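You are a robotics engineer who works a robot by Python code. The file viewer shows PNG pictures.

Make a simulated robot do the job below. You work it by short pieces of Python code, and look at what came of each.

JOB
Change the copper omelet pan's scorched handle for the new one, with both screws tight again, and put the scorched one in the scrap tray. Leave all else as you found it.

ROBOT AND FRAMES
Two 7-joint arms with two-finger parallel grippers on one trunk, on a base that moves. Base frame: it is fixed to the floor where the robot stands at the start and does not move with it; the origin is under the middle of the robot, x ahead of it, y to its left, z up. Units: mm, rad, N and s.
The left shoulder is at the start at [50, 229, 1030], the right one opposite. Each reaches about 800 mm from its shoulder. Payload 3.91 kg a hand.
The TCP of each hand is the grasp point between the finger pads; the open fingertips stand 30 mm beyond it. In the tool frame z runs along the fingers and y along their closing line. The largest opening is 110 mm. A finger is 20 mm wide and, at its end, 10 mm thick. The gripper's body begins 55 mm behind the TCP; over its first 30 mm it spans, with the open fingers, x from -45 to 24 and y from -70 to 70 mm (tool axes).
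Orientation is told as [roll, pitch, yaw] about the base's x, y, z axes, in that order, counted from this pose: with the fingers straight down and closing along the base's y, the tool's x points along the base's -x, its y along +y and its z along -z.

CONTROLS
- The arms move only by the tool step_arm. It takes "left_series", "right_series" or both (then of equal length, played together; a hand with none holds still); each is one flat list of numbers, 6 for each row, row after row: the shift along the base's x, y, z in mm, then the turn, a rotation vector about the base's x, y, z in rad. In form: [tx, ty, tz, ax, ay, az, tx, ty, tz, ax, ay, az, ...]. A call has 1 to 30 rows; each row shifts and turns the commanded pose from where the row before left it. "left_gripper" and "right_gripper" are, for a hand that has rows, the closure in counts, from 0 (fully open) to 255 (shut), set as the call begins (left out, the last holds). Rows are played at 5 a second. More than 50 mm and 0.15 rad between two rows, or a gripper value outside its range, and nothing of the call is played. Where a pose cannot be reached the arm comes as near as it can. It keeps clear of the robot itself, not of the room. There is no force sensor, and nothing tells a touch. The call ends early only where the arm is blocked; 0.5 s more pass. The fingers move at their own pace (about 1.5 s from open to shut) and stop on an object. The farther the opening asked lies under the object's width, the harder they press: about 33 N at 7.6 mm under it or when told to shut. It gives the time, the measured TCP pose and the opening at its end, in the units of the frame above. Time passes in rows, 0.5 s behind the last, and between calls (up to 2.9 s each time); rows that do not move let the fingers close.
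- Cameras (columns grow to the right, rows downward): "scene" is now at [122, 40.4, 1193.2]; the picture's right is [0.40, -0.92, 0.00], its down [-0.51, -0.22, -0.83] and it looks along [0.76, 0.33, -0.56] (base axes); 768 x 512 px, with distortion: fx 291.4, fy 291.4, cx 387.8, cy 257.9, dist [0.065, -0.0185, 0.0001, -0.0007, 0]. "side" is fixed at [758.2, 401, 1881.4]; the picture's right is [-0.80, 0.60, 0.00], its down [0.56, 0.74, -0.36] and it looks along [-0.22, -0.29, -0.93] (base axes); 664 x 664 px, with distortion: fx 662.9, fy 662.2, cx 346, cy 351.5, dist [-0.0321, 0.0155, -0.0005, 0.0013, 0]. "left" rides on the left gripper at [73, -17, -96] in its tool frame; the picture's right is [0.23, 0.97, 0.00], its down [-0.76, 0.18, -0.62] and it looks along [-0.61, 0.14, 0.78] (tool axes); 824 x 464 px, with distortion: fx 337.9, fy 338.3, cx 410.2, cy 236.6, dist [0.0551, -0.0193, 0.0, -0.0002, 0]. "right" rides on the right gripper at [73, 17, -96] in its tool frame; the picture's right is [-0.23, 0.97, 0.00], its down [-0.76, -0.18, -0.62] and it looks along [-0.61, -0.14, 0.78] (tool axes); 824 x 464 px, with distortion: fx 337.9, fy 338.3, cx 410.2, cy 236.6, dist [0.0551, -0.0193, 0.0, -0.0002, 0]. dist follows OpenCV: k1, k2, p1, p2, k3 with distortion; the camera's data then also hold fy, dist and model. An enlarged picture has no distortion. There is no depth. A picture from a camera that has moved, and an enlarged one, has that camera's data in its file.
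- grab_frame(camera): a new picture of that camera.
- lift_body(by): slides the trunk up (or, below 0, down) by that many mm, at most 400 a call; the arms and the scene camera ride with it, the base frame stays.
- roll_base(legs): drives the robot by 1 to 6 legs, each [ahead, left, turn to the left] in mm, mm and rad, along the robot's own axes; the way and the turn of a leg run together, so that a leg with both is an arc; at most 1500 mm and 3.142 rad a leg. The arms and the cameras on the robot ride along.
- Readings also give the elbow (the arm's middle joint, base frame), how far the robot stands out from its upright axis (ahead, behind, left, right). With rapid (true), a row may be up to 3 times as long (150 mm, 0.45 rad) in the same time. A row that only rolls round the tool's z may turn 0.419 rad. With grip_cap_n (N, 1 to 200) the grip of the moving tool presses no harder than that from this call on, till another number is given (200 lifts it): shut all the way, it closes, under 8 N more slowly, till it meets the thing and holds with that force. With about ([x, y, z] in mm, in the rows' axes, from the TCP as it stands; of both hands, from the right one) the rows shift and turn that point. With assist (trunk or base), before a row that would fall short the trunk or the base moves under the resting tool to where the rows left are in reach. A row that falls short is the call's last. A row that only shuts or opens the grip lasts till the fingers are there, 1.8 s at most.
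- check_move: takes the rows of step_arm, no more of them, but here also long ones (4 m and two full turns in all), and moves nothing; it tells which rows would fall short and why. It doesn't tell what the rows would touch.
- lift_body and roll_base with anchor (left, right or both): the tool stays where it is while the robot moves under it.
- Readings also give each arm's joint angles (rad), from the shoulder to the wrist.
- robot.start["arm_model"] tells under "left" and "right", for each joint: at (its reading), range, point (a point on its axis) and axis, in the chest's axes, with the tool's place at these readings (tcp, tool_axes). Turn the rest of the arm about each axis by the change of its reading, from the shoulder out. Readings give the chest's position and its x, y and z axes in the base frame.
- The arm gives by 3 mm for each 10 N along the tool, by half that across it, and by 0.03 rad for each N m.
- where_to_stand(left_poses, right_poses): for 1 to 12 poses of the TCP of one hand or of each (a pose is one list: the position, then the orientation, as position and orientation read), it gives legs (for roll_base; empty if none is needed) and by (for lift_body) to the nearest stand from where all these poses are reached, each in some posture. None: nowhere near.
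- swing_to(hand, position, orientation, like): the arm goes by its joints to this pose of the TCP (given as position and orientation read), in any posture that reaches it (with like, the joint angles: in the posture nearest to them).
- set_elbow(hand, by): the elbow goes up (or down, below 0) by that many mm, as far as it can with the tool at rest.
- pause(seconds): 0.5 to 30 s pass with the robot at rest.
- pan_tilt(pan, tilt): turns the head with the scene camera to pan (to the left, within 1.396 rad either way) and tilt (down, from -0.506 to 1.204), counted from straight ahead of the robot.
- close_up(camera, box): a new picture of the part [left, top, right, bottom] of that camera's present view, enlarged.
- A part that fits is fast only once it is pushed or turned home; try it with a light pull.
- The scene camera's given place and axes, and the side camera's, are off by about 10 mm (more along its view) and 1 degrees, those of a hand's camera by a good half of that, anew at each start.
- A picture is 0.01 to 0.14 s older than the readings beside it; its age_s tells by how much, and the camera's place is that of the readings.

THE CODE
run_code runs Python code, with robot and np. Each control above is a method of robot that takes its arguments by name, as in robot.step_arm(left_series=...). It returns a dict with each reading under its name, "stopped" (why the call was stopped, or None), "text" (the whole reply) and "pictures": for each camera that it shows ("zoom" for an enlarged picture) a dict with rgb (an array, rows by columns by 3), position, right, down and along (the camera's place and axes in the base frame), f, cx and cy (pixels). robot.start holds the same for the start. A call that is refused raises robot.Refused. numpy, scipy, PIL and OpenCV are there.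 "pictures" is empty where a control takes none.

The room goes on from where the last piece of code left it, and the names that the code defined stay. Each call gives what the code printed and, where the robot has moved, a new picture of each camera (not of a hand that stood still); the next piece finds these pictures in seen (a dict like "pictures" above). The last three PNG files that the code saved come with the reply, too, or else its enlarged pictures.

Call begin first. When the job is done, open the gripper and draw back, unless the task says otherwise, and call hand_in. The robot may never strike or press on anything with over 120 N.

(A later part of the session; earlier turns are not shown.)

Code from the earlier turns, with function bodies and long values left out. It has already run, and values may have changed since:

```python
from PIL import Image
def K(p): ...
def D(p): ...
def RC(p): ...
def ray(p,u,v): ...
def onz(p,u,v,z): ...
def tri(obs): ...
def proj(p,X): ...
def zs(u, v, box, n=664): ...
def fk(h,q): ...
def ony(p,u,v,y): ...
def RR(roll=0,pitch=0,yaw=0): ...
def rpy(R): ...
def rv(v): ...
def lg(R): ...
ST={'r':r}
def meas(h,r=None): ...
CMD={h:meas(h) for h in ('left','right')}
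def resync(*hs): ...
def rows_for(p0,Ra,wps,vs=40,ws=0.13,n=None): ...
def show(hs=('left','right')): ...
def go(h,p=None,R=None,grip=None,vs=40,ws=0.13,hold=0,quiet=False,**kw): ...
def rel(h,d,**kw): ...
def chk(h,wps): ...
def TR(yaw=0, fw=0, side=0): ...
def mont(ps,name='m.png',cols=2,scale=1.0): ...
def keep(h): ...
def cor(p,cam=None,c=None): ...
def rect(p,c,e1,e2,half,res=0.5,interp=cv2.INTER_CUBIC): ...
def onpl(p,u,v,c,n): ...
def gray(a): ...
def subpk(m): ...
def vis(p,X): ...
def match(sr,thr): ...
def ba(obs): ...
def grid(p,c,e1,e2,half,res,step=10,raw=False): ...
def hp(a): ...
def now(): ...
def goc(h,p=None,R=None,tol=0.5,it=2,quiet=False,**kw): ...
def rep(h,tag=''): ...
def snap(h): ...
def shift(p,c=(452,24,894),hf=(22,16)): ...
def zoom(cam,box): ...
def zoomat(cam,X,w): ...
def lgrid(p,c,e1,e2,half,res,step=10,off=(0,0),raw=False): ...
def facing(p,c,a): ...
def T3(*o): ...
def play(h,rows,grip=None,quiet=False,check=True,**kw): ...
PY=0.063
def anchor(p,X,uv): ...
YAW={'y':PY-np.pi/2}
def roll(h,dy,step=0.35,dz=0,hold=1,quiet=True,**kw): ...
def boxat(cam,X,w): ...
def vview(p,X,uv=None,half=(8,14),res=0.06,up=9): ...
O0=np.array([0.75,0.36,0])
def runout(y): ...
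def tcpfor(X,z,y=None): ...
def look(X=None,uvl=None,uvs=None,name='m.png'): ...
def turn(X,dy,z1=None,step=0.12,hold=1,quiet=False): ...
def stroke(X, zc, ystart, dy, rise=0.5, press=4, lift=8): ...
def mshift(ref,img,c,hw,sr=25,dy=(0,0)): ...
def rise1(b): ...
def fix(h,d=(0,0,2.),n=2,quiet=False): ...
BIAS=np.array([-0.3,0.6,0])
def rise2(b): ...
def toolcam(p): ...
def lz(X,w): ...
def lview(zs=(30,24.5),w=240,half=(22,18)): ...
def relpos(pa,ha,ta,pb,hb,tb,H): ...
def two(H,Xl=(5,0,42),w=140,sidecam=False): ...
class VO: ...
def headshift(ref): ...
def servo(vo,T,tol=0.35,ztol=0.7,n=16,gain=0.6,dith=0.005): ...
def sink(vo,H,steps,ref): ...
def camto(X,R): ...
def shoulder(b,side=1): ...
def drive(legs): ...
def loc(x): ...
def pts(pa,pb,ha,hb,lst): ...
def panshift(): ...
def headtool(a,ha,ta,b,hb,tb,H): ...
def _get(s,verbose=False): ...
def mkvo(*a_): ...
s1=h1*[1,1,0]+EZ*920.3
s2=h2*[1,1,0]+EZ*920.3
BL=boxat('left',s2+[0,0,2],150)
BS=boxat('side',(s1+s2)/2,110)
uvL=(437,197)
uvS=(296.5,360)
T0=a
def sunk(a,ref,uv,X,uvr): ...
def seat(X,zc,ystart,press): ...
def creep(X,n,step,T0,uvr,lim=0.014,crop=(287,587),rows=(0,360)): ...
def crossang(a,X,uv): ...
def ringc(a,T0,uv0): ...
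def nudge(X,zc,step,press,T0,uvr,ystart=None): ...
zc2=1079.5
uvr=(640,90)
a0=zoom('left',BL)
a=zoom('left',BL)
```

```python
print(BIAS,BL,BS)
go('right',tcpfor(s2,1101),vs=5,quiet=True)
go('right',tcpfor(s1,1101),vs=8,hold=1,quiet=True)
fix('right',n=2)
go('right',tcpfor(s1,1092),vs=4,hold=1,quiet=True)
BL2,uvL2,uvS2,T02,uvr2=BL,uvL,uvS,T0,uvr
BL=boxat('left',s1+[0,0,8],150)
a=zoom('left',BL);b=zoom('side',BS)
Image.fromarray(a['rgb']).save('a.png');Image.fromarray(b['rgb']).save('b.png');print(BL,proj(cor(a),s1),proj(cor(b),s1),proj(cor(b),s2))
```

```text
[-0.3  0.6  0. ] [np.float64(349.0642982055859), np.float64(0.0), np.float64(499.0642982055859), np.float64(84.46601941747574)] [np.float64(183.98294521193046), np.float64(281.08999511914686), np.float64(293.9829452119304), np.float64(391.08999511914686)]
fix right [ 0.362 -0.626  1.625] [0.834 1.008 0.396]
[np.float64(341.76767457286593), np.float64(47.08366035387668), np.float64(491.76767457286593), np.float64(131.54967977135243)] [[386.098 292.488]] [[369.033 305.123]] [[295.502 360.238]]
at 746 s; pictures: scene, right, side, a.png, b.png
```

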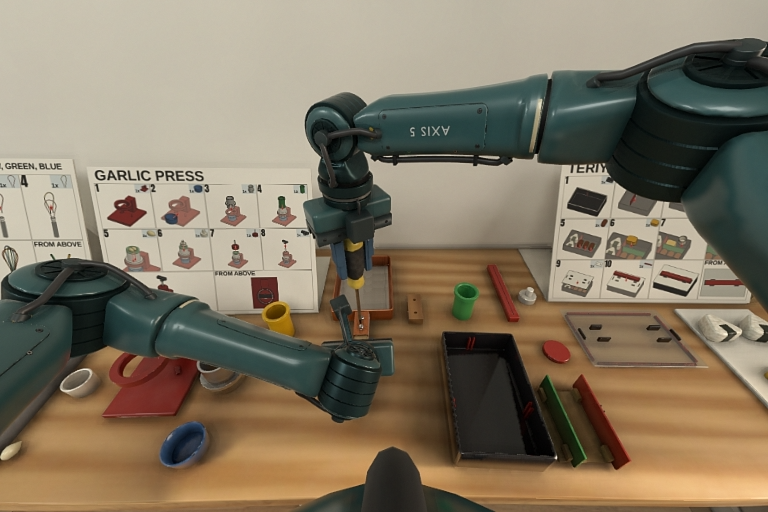

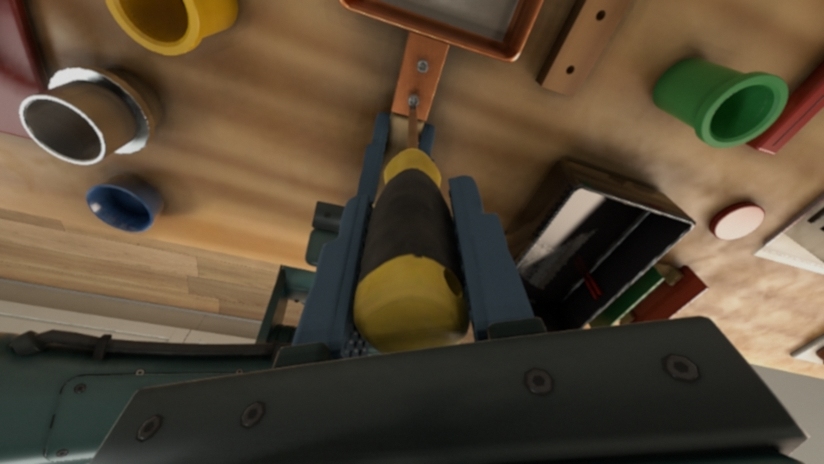

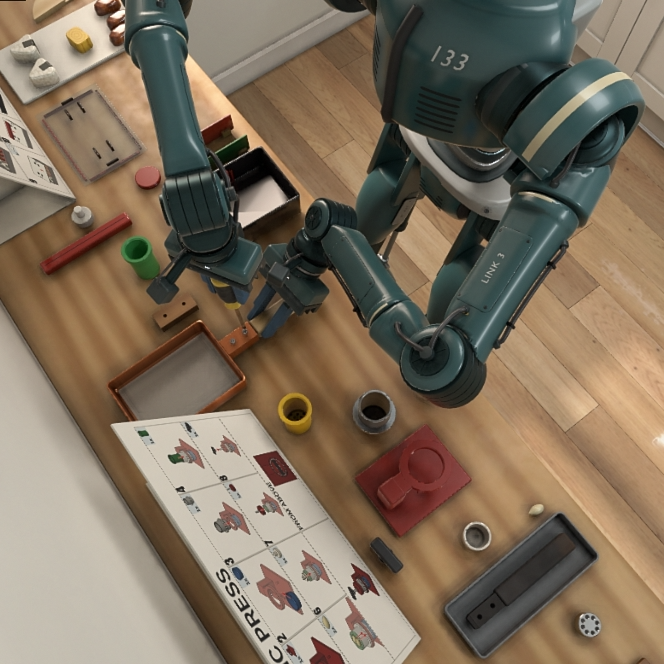

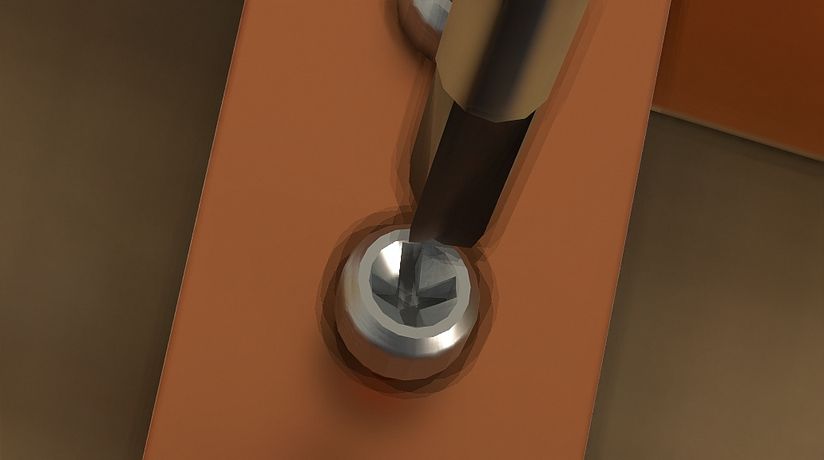

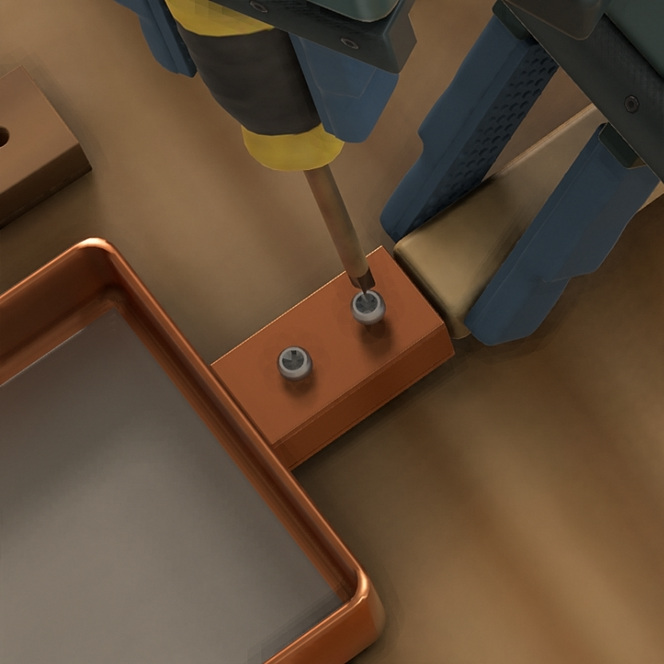

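```python
uvL=(415,282);uvS=(368,304);uvr=(655,108)
go('right',tcpfor(s1,1094),vs=4,hold=1,quiet=True)
T0=zoom('left',BL);print('cross',crossang(T0,s1,uvL),O0)
V=[];OFF=0.5
for k,y in enumerate([PY-OFF-3*np.pi/2+np.pi/2,PY-OFF-np.pi/2,PY-OFF,0.85]):
    dy=y-YAW['y'];turn(s1,dy,step=0.13,hold=1,quiet=True)
    a=zoom('left',BL);b=zoom('side',BS);m=meas('right')
    print(round(YAW['y'],3),m[0]-CMD['right'][0],lg(m[1]@CMD['right'][1].T),CMD['right'][0])
    V.append(np.hstack([vview(a,s1,uvL,half=(7,14),res=0.07,up=9)[0],vview(b,s1,uvS,half=(7,14),res=0.07,up=9)[0]]))
print(vview(a,s1,uvL)[1],vview(b,s1,uvS)[1])
mont(V,cols=2)
```

```text
cross (np.float64(0.12104971061517544), np.float64(0.5551393603164541)) [0.75 0.36 0.  ]
-3.579 [-0.392 -0.429 -0.1  ] [ 0.002 -0.004  0.011] [ 651.492  -14.871 1094.   ]
-2.008 [ 0.049  0.048 -0.7  ] [0.002 0.002 0.013] [ 650.651  -14.048 1094.   ]
-0.437 [-0.028  0.589 -0.2  ] [0.003 0.001 0.008] [ 649.828  -14.889 1094.   ]
0.85 [ 0.364 -0.319 -1.3  ] [-0.001 -0.     0.008] [ 650.436  -15.681 1094.   ]
[-0.138 -0.99   0.   ] [-0.967  0.255  0.   ]
at 757 s; pictures: scene, right, side, m.png
```

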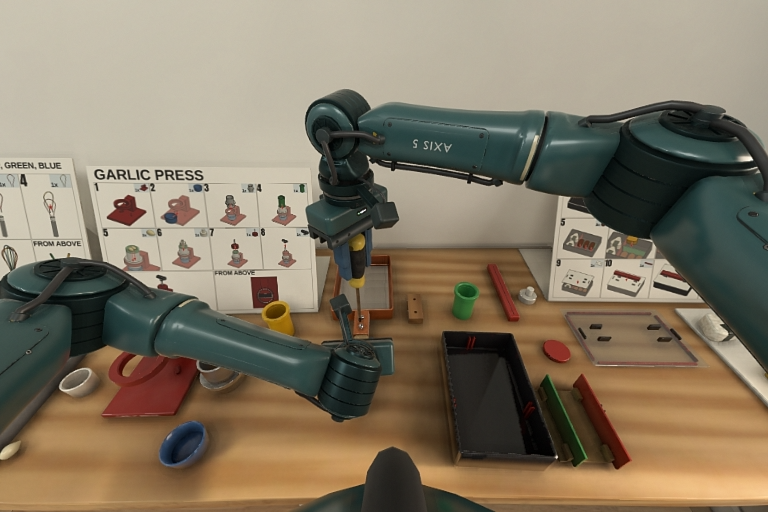

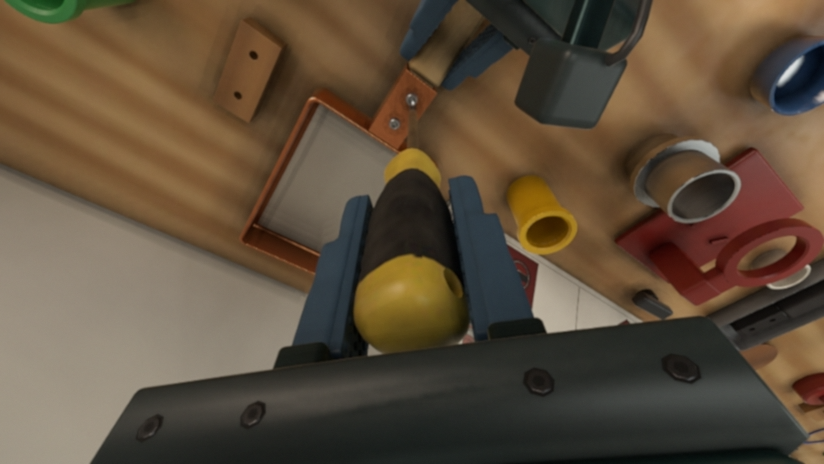

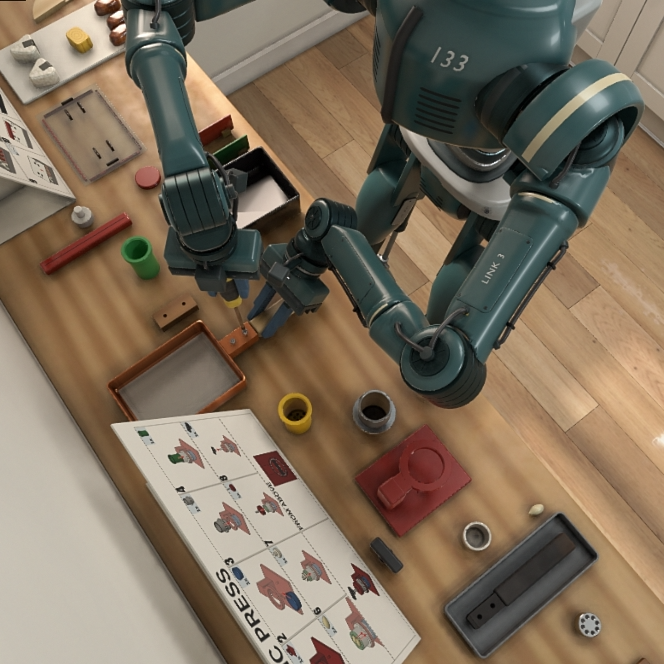

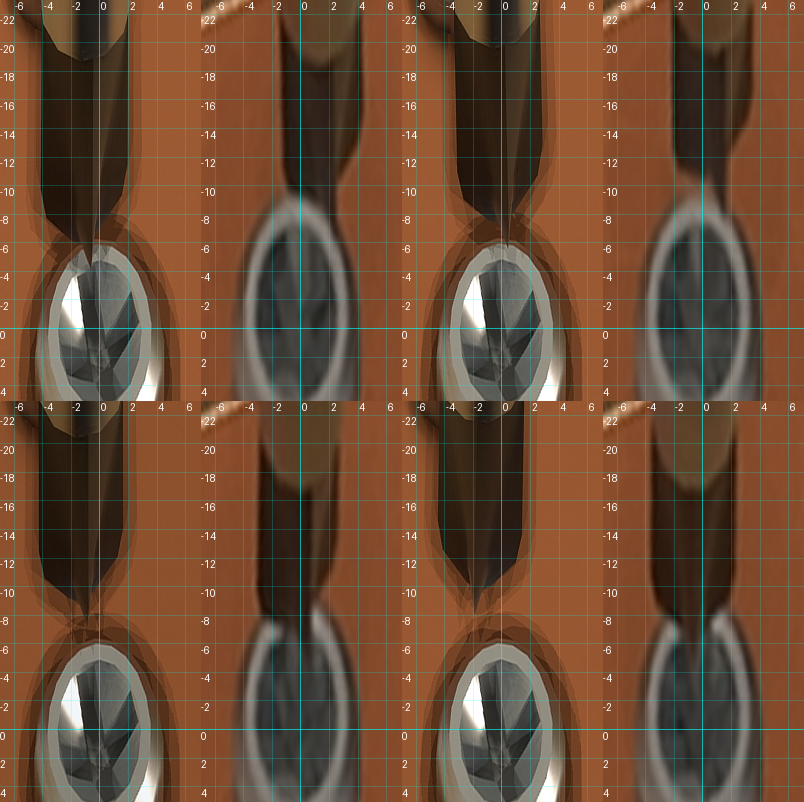

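```python
ys=np.array([-3.579,-2.008,-0.437,0.85]);D=np.array([[-1.54,1.22],[-.95,.33],[.23,1.28],[.66,1.32]])
A=np.vstack([[[1,0,np.cos(y),-np.sin(y)],[0,1,np.sin(y),np.cos(y)]] for y in ys]);x=np.linalg.lstsq(A,D.ravel(),rcond=None)[0];print(x,A@x-D.ravel())
BIAS=BIAS+np.r_[x[:2],0];O0=O0+np.r_[x[2:],0]
turn(s1,-0.417-YAW['y'],step=0.13,hold=0,quiet=True)
go('right',tcpfor(s1,1089),vs=3,hold=1,quiet=True)
look(s1,name='m0.png')
for z in (1085,1082,1079.5):
    go('right',tcpfor(s1,z),vs=2,hold=1,quiet=True);print(z,meas('right')[0],ST['r']['left_position'])
look(s1)
```

```text
[-0.45   1.07   0.845 -0.001] [ 0.325  0.209  0.141 -0.025  0.085 -0.569 -0.551  0.384]
Traceback (most recent call last):
  File "code35", line 16, in look
    np.hstack([vview(a,X,uvl or uvL,half=(7,16),res=0.07,up=9)[0],vview(b,X,uvs or uvS,half=(7,16),res=0.07,up=9)[0]])],cols=3,name=name)
               ~~~~~^^^^^^^^^^^^^^^^^^^^^^^^^^^^^^^^^^^^^^^^^^
  File "code34", line 3, in vview
    q=anchor(p,X,uv) if uv is not None else cor(p)
      ~~~~~~^^^^^^^^
  File "code33", line 3, in anchor
    q=cor(p);o,d=ray(q,*uv);X=np.array(X,float);e=(X-o)-((X-o)@d)*d
                 ~~~^^^^^^^
  File "code3", line 10, in ray
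    n=cv2.undistortPoints(np.array([[[u,v]]],float),K(p),D(p))[0,0]
                                                         ~^^^
TypeError: 'numpy.ndarray' object is not callable
at 760 s; pictures: scene, right, side, 1328_zoom.png, 1329_zoom.png
```

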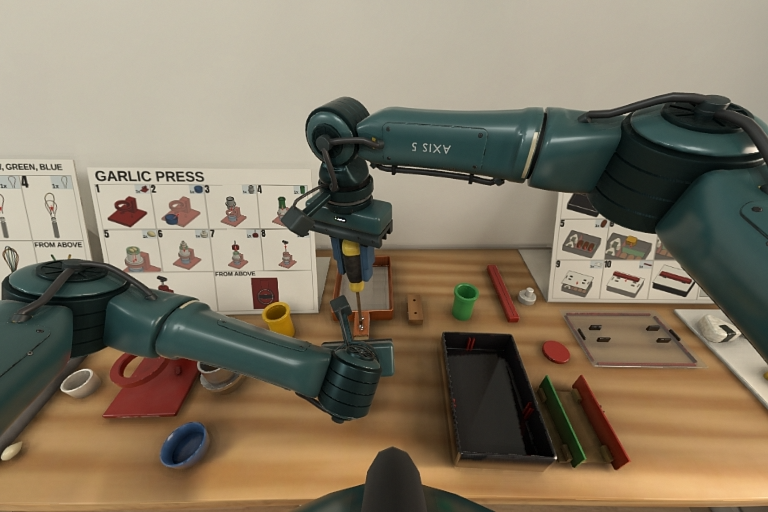

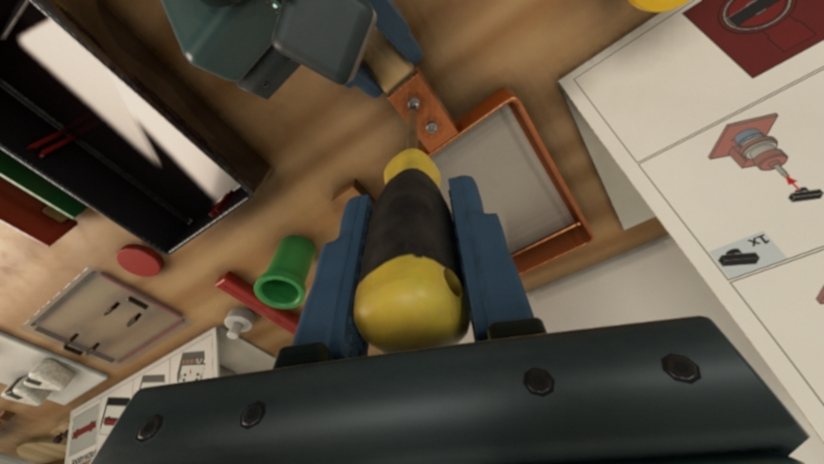

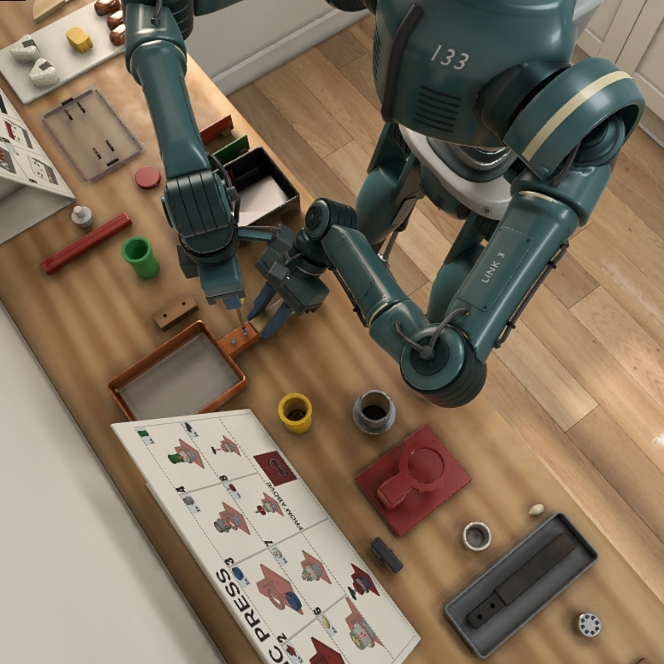

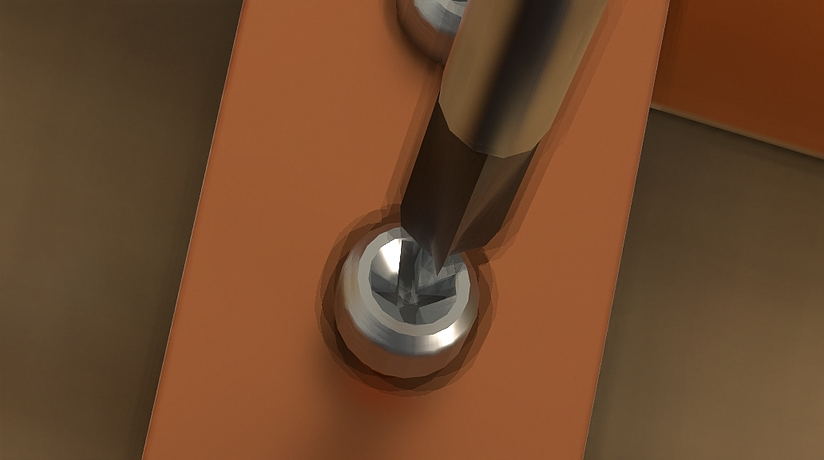

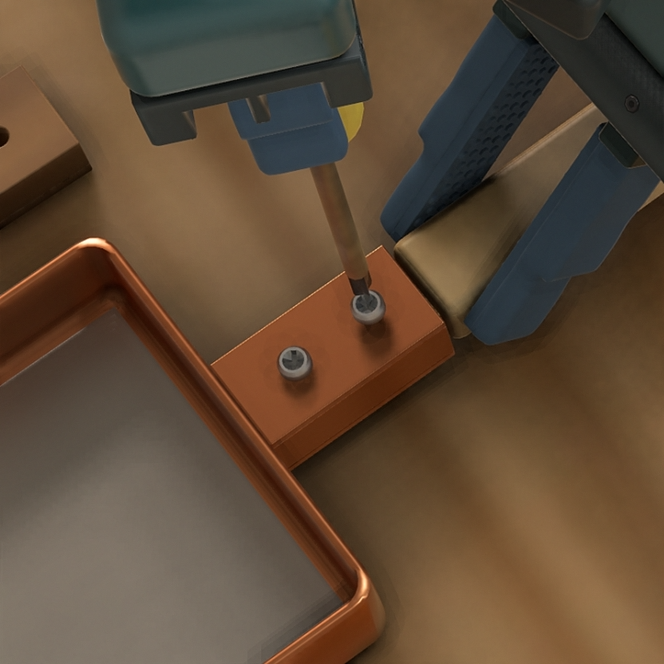

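```python
import linecache
def D(p): return np.array(p['dist'],float) if p.get('dist') is not None else np.zeros(5)
look(s1,name='m0.png')
for z in (1085,1082,1079.5):
    go('right',tcpfor(s1,z),vs=2,hold=1,quiet=True);print(z,meas('right')[0],ST['r']['left_position'])
look(s1)
```

```text
1085 [ 648.5  -15.7 1084.1] [604.6, -17.1, 918.8]
1082 [ 648.9  -14.3 1083.6] [604.6, -17.1, 918.8]
1079.5 [ 648.9  -14.1 1083.5] [604.6, -17.1, 918.8]
at 762 s; pictures: scene, right, side, m0.png, m.png
```

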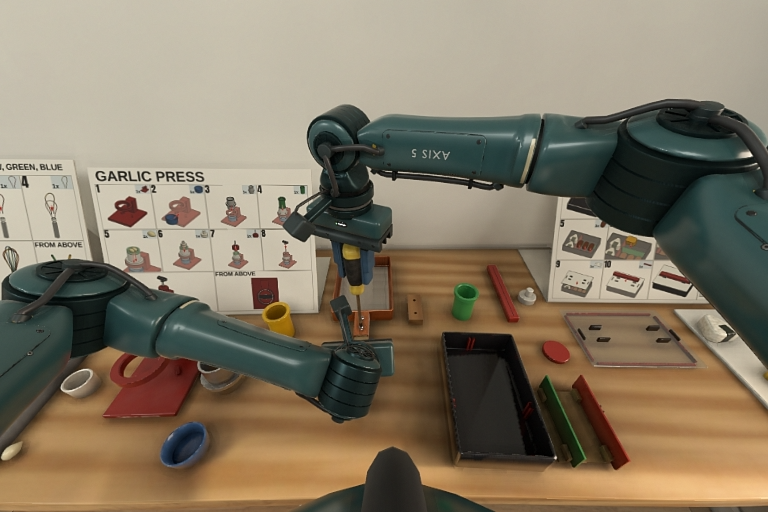

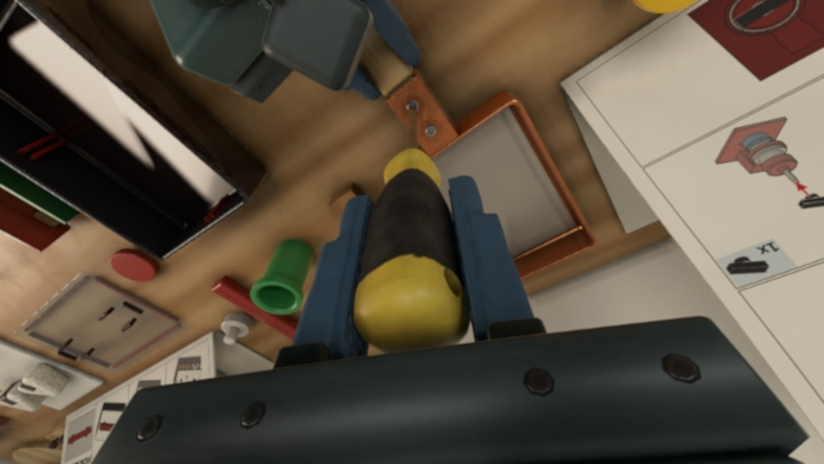

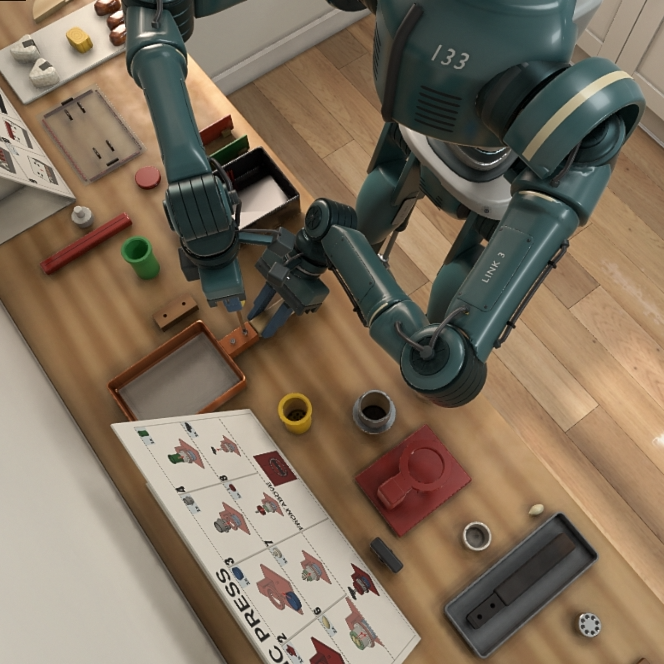

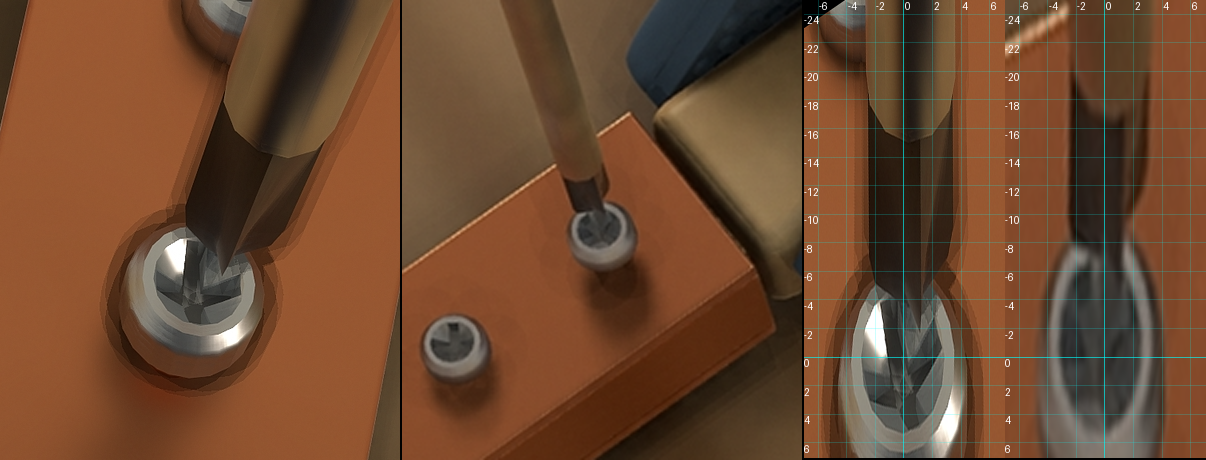

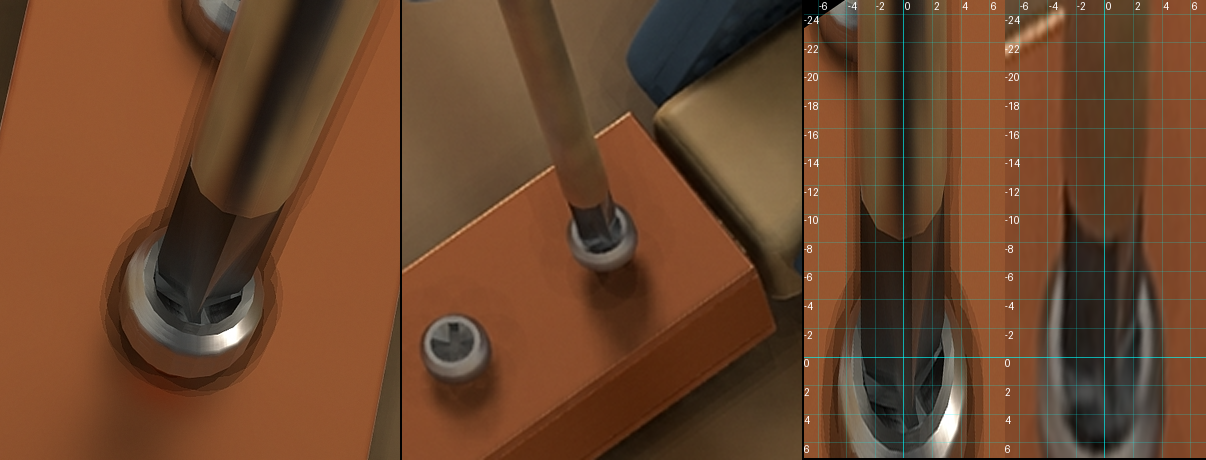

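```python
zc=1083.4
turn(s1,-4.0-YAW['y'],z1=zc-3.9,quiet=True);m=meas('right');print(m[0],lg(m[1]@CMD['right'][1].T),ST['r']['right_opening'])
a0=zoom('left',BL)
turn(s1,0.1,quiet=True,hold=0)
go('right',tcpfor(s1,zc+11),vs=3,hold=1,quiet=True);print(meas('right')[0]-CMD['right'][0])
a=zoom('left',BL);print('yawmod',(YAW['y']-PY)%(np.pi/2),crossang(a,s1,ringc(a,T0,uvL)),sunk(a0,T0,uvL,s1,uvr),'|',sunk(a,T0,uvL,s1,uvr))
mont([T0['rgb'][:,215:615],a0['rgb'][:,215:615],a['rgb'][:,215:615]],cols=3)
TOT=3.583
```

```text
[ 652.5  -16.5 1080.1] [ 0.    -0.005  0.005] 32.1
[ 0.985 -0.013  0.5  ]
yawmod 0.7493889803846852 (np.float64(1.3506451149774716), np.float64(0.6097215687441985)) dz -0.67 lateral px 0.3  pan px [-0.99  -3.809]  ncc 0.83 1.00 | dz -0.50 lateral px 0.1  pan px [-1.052 -4.011]  ncc 0.99 1.00
at 771 s; pictures: scene, right, side, m.png
```

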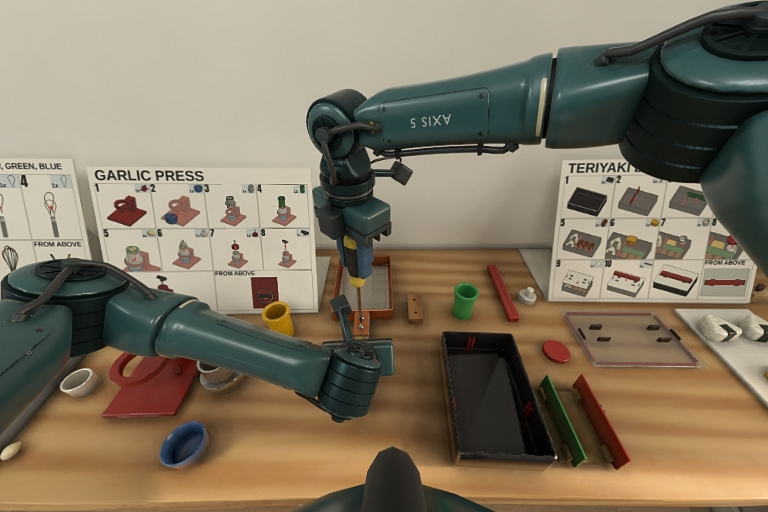

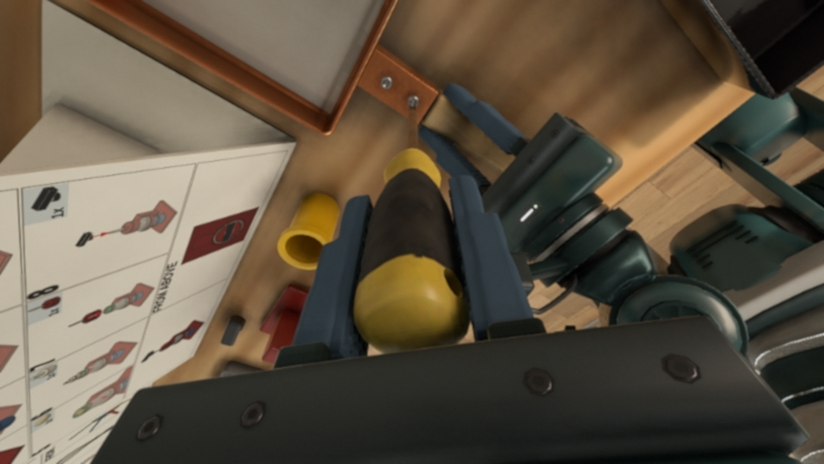

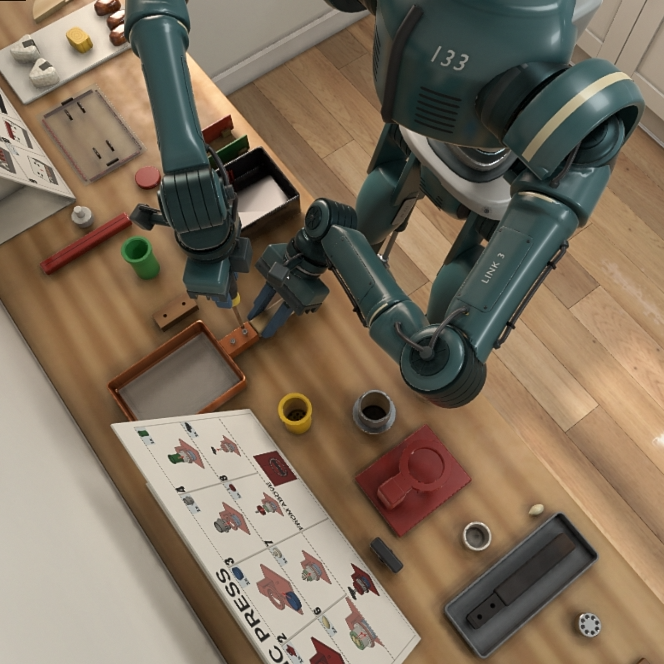

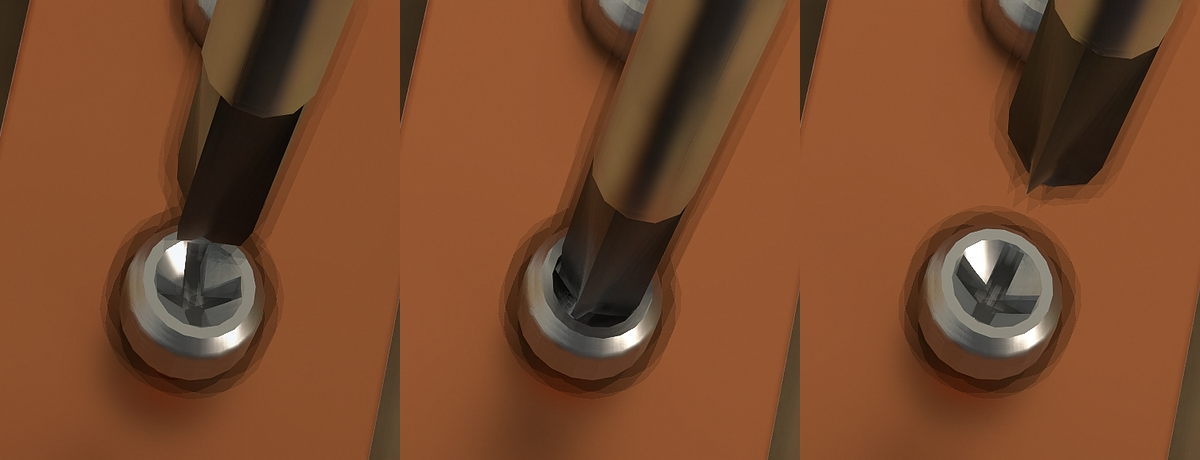

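```python
def st1(zc,ystart,yend,press=3.5,sink=0.5):
    go('right',tcpfor(s1,zc+11),vs=4,quiet=True)
    roll('right',ystart-YAW['y'],hold=0)
    go('right',tcpfor(s1,zc+9),vs=4,hold=1,quiet=True);fix('right',n=1,quiet=True)
    go('right',tcpfor(s1,zc+4),vs=3,hold=1,quiet=True);go('right',tcpfor(s1,zc-press),vs=2,hold=1,quiet=True)
    za=meas('right')[0][2];i0=zoom('left',BL)
    turn(s1,yend-YAW['y'],z1=zc-press-sink,quiet=True);m=meas('right');a0=zoom('left',BL)
    print('z cmd %.1f meas %.1f -> %.1f'%(zc-press,za,m[0][2]),'rot',lg(m[1]@CMD['right'][1].T),'open',ST['r']['right_opening'],'L',ST['r']['left_orientation'])
    turn(s1,0.1,quiet=True,hold=0)
    go('right',tcpfor(s1,zc+11),vs=3,hold=1,quiet=True)
    a=zoom('left',BL);print('air',meas('right')[0]-CMD['right'][0],'expect %.2f'%((YAW['y']-PY+0.6)%(np.pi/2)),'cross %.2f/%.2f'%crossang(a,s1,ringc(a,T0,uvL)),sunk(a,T0,uvL,s1,uvr))
    return [i['rgb'][:,215:615] for i in (i0,a0,a)]
ims=st1(1082,0.812,-4.0);TOT+=4.712
mont(ims,cols=3)
```

```text
z cmd 1078.5 meas 1080.0 -> 1080.2 rot [ 0.003 -0.007  0.013] open 32.1 L [0.004, 0.78, -3.081]
air [-0.515  0.887  0.   ] expect 1.35 cross 1.35/0.63 dz -1.08 lateral px 0.1  pan px [-1.651 -5.343]  ncc 0.99 1.00
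at 789 s; pictures: scene, side, m.png
```

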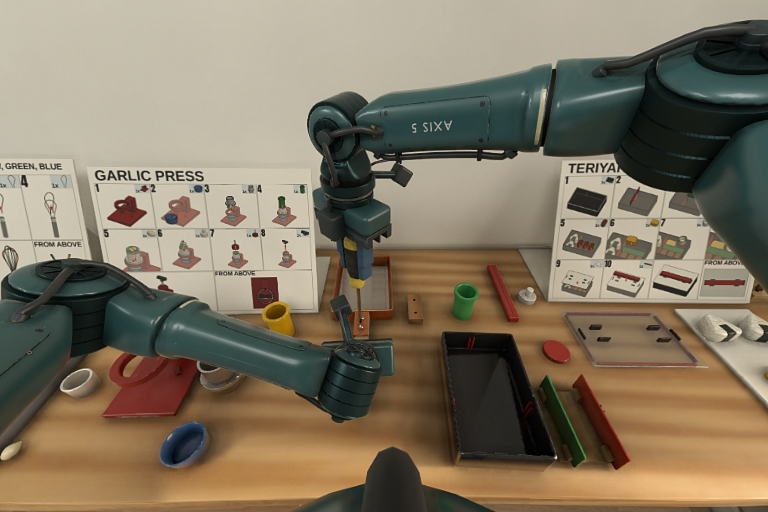

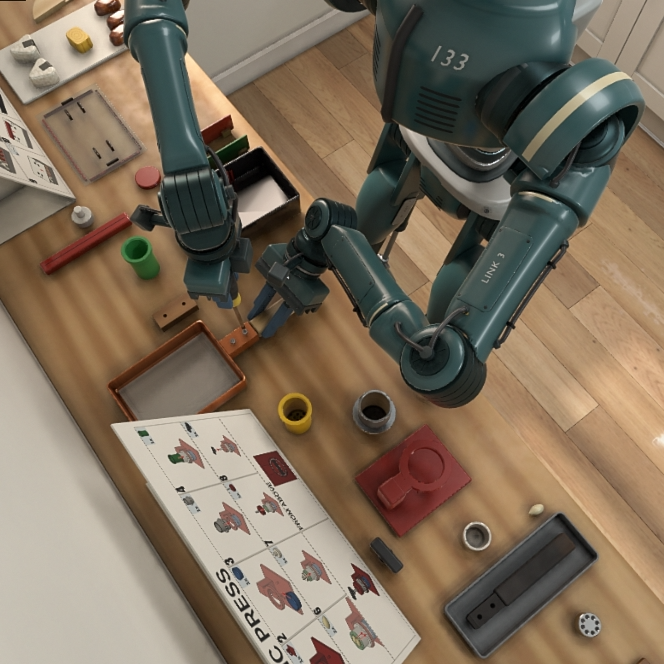

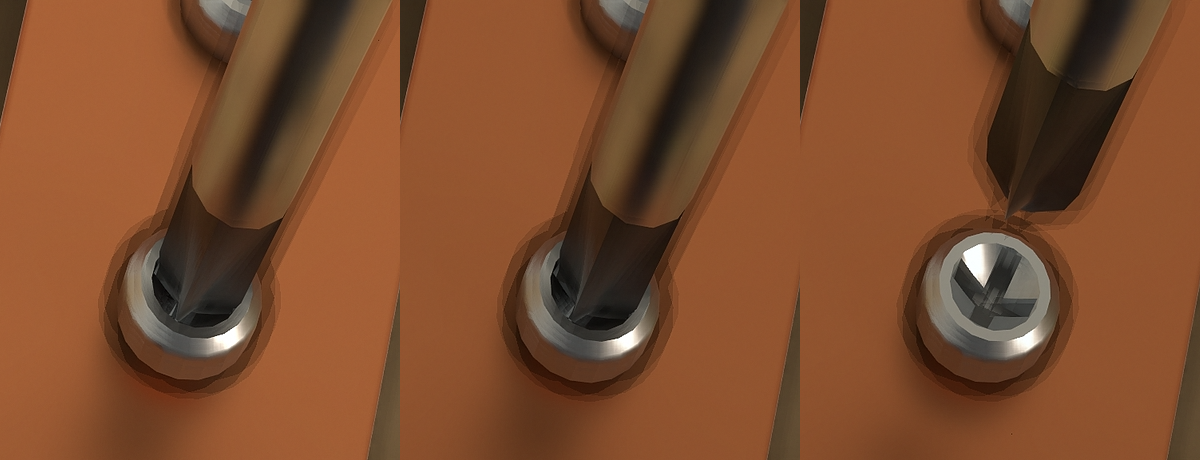

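```python
ims=st1(1081,0.812,-4.0);TOT+=4.712
mont(ims,cols=3);print(TOT/2/np.pi)
```

```text
z cmd 1077.5 meas 1080.9 -> 1079.3 rot [ 0.007 -0.008  0.009] open 32.1 L [0.006, 0.781, -3.081]
air [-0.215  0.387  0.5  ] expect 1.35 cross 1.35/0.62 dz -1.66 lateral px 0.3  pan px [-2.168 -5.762]  ncc 0.99 1.00
2.0701283447962826
at 807 s; pictures: scene, side, m.png
```

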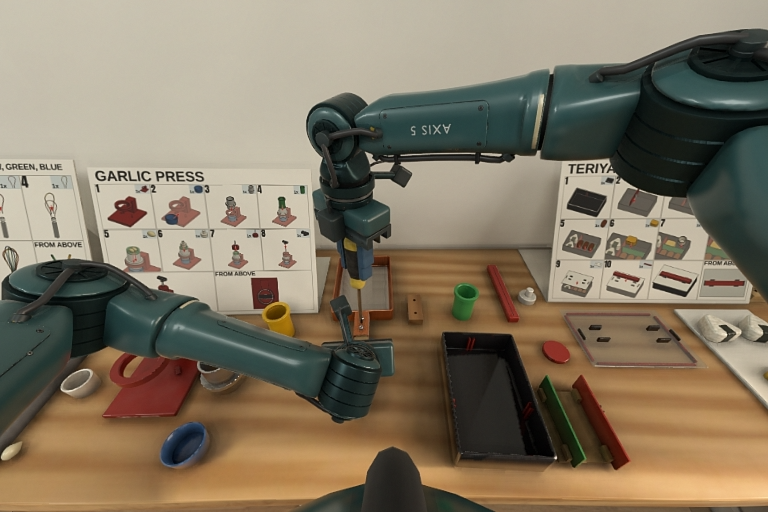

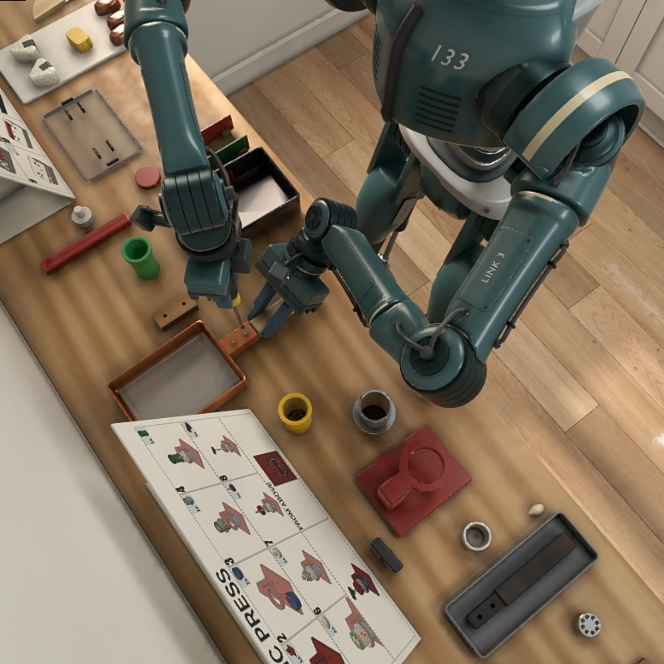

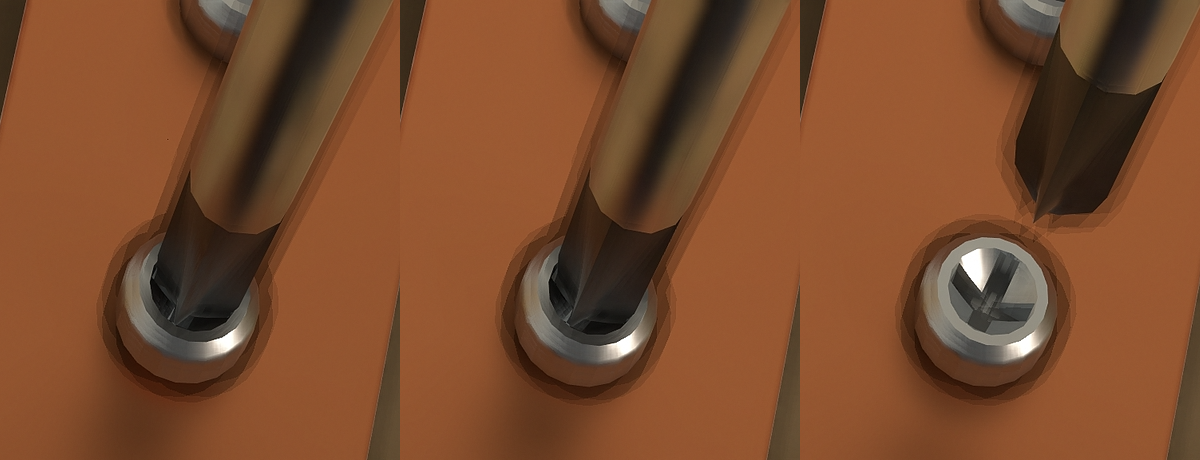

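```python
ims=st1(1080.3,0.812,-4.0,press=3.2);TOT+=4.712
mont(ims,cols=3);print(TOT/2/np.pi)
```

```text
z cmd 1077.1 meas 1079.1 -> 1080.1 rot [ 0.004 -0.007  0.018] open 32.1 L [0.007, 0.781, -3.08]
air [-1.115 -0.313  0.5  ] expect 1.35 cross 1.37/0.62 dz -2.24 lateral px -0.1  pan px [-2.594 -5.693]  ncc 0.98 1.00
2.820066436645294
at 825 s; pictures: scene, side, m.png
```

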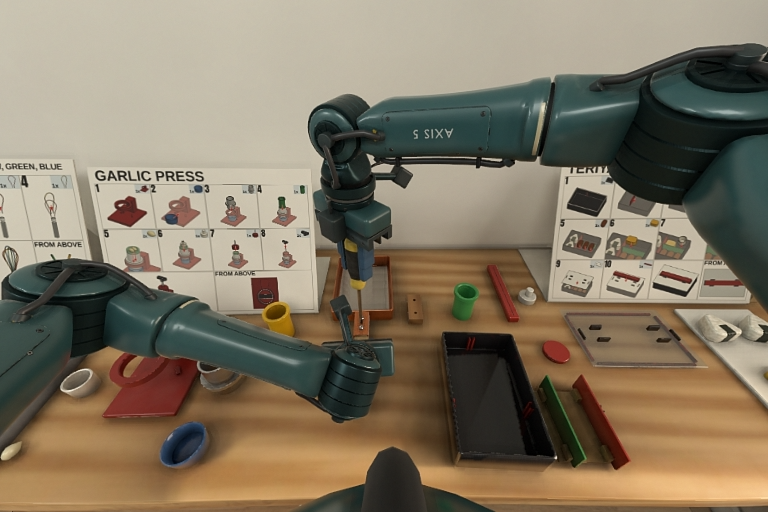

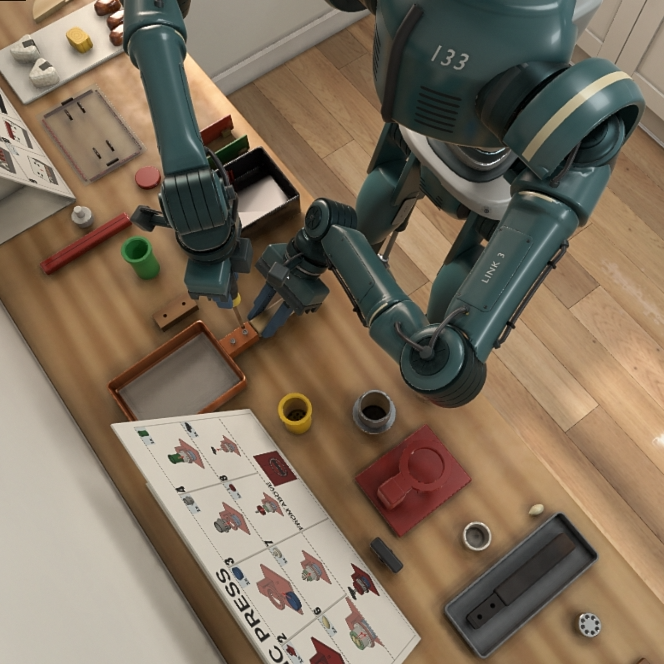

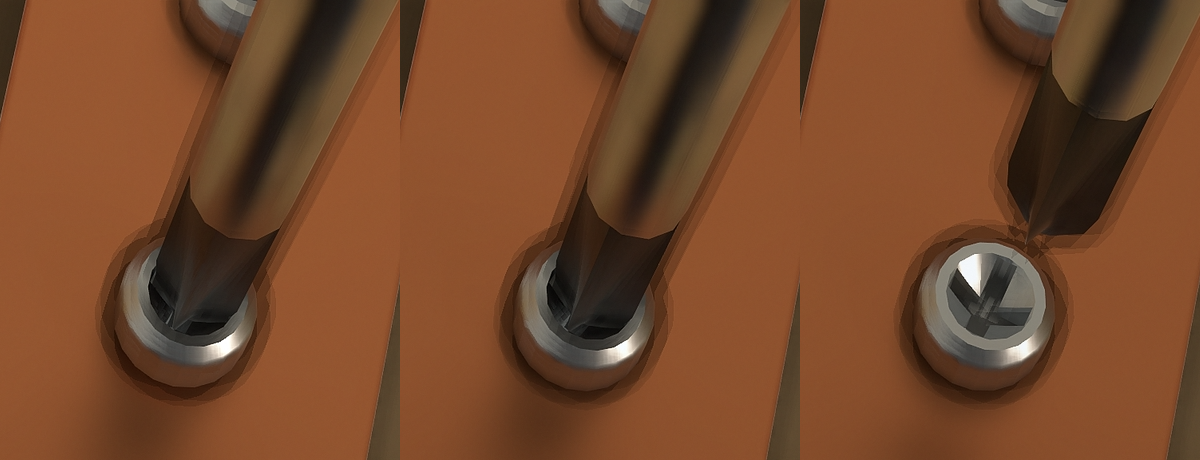

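```python
zc=1080
go('right',tcpfor(s1,zc+11),vs=4,quiet=True)
roll('right',0.83-YAW['y'],hold=0)
go('right',tcpfor(s1,zc+9),vs=4,hold=1,quiet=True);fix('right',n=1,quiet=True)
go('right',tcpfor(s1,zc+4),vs=3,hold=1,quiet=True);go('right',tcpfor(s1,zc-4.5),vs=2,hold=1,quiet=True)
def creep2(n,step,base,lim):
    ims=[]
    for k in range(n):
        turn(s1,-step,step=0.08,hold=1,quiet=True);a=zoom('left',BL);m=meas('right');w=lg(m[1]@CMD['right'][1].T)
        print('yaw %.2f lag %.3f z %.1f open %.1f'%(YAW['y'],w[2],m[0][2],ST['r']['right_opening']),'L',ST['r']['left_orientation'],sunk(a,T0,uvL,s1,uvr))
        ims.append(a['rgb'][130:430,290:530])
        if w[2]-base>lim or abs(ST['r']['right_opening']-32.1)>0.5: break
    return ims
print(lg(meas('right')[1]@CMD['right'][1].T),meas('right')[0])
ims=creep2(10,0.24,0.009,0.015);mont(ims,cols=5)
```

```text
[ 0.004 -0.003  0.017] [ 649.   -17.1 1078.8]
yaw 0.59 lag 0.018 z 1078.1 open 32.1 L [0.007, 0.782, -3.082] dz -2.44 lateral px -0.0  pan px [-2.993 -4.886]  ncc 0.83 1.00
yaw 0.35 lag 0.022 z 1078.4 open 32.1 L [0.004, 0.782, -3.083] dz -2.45 lateral px -0.4  pan px [-3.044 -5.1  ]  ncc 0.84 1.00
yaw 0.11 lag 0.020 z 1079.0 open 32.1 L [0.005, 0.782, -3.081] dz -2.47 lateral px -0.2  pan px [-2.987 -5.174]  ncc 0.84 1.00
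yaw -0.13 lag 0.025 z 1079.0 open 32.1 L [0.005, 0.782, -3.081] dz -2.53 lateral px -0.3  pan px [-2.958 -5.387]  ncc 0.86 1.00
at 836 s; pictures: scene, right, side, m.png
```

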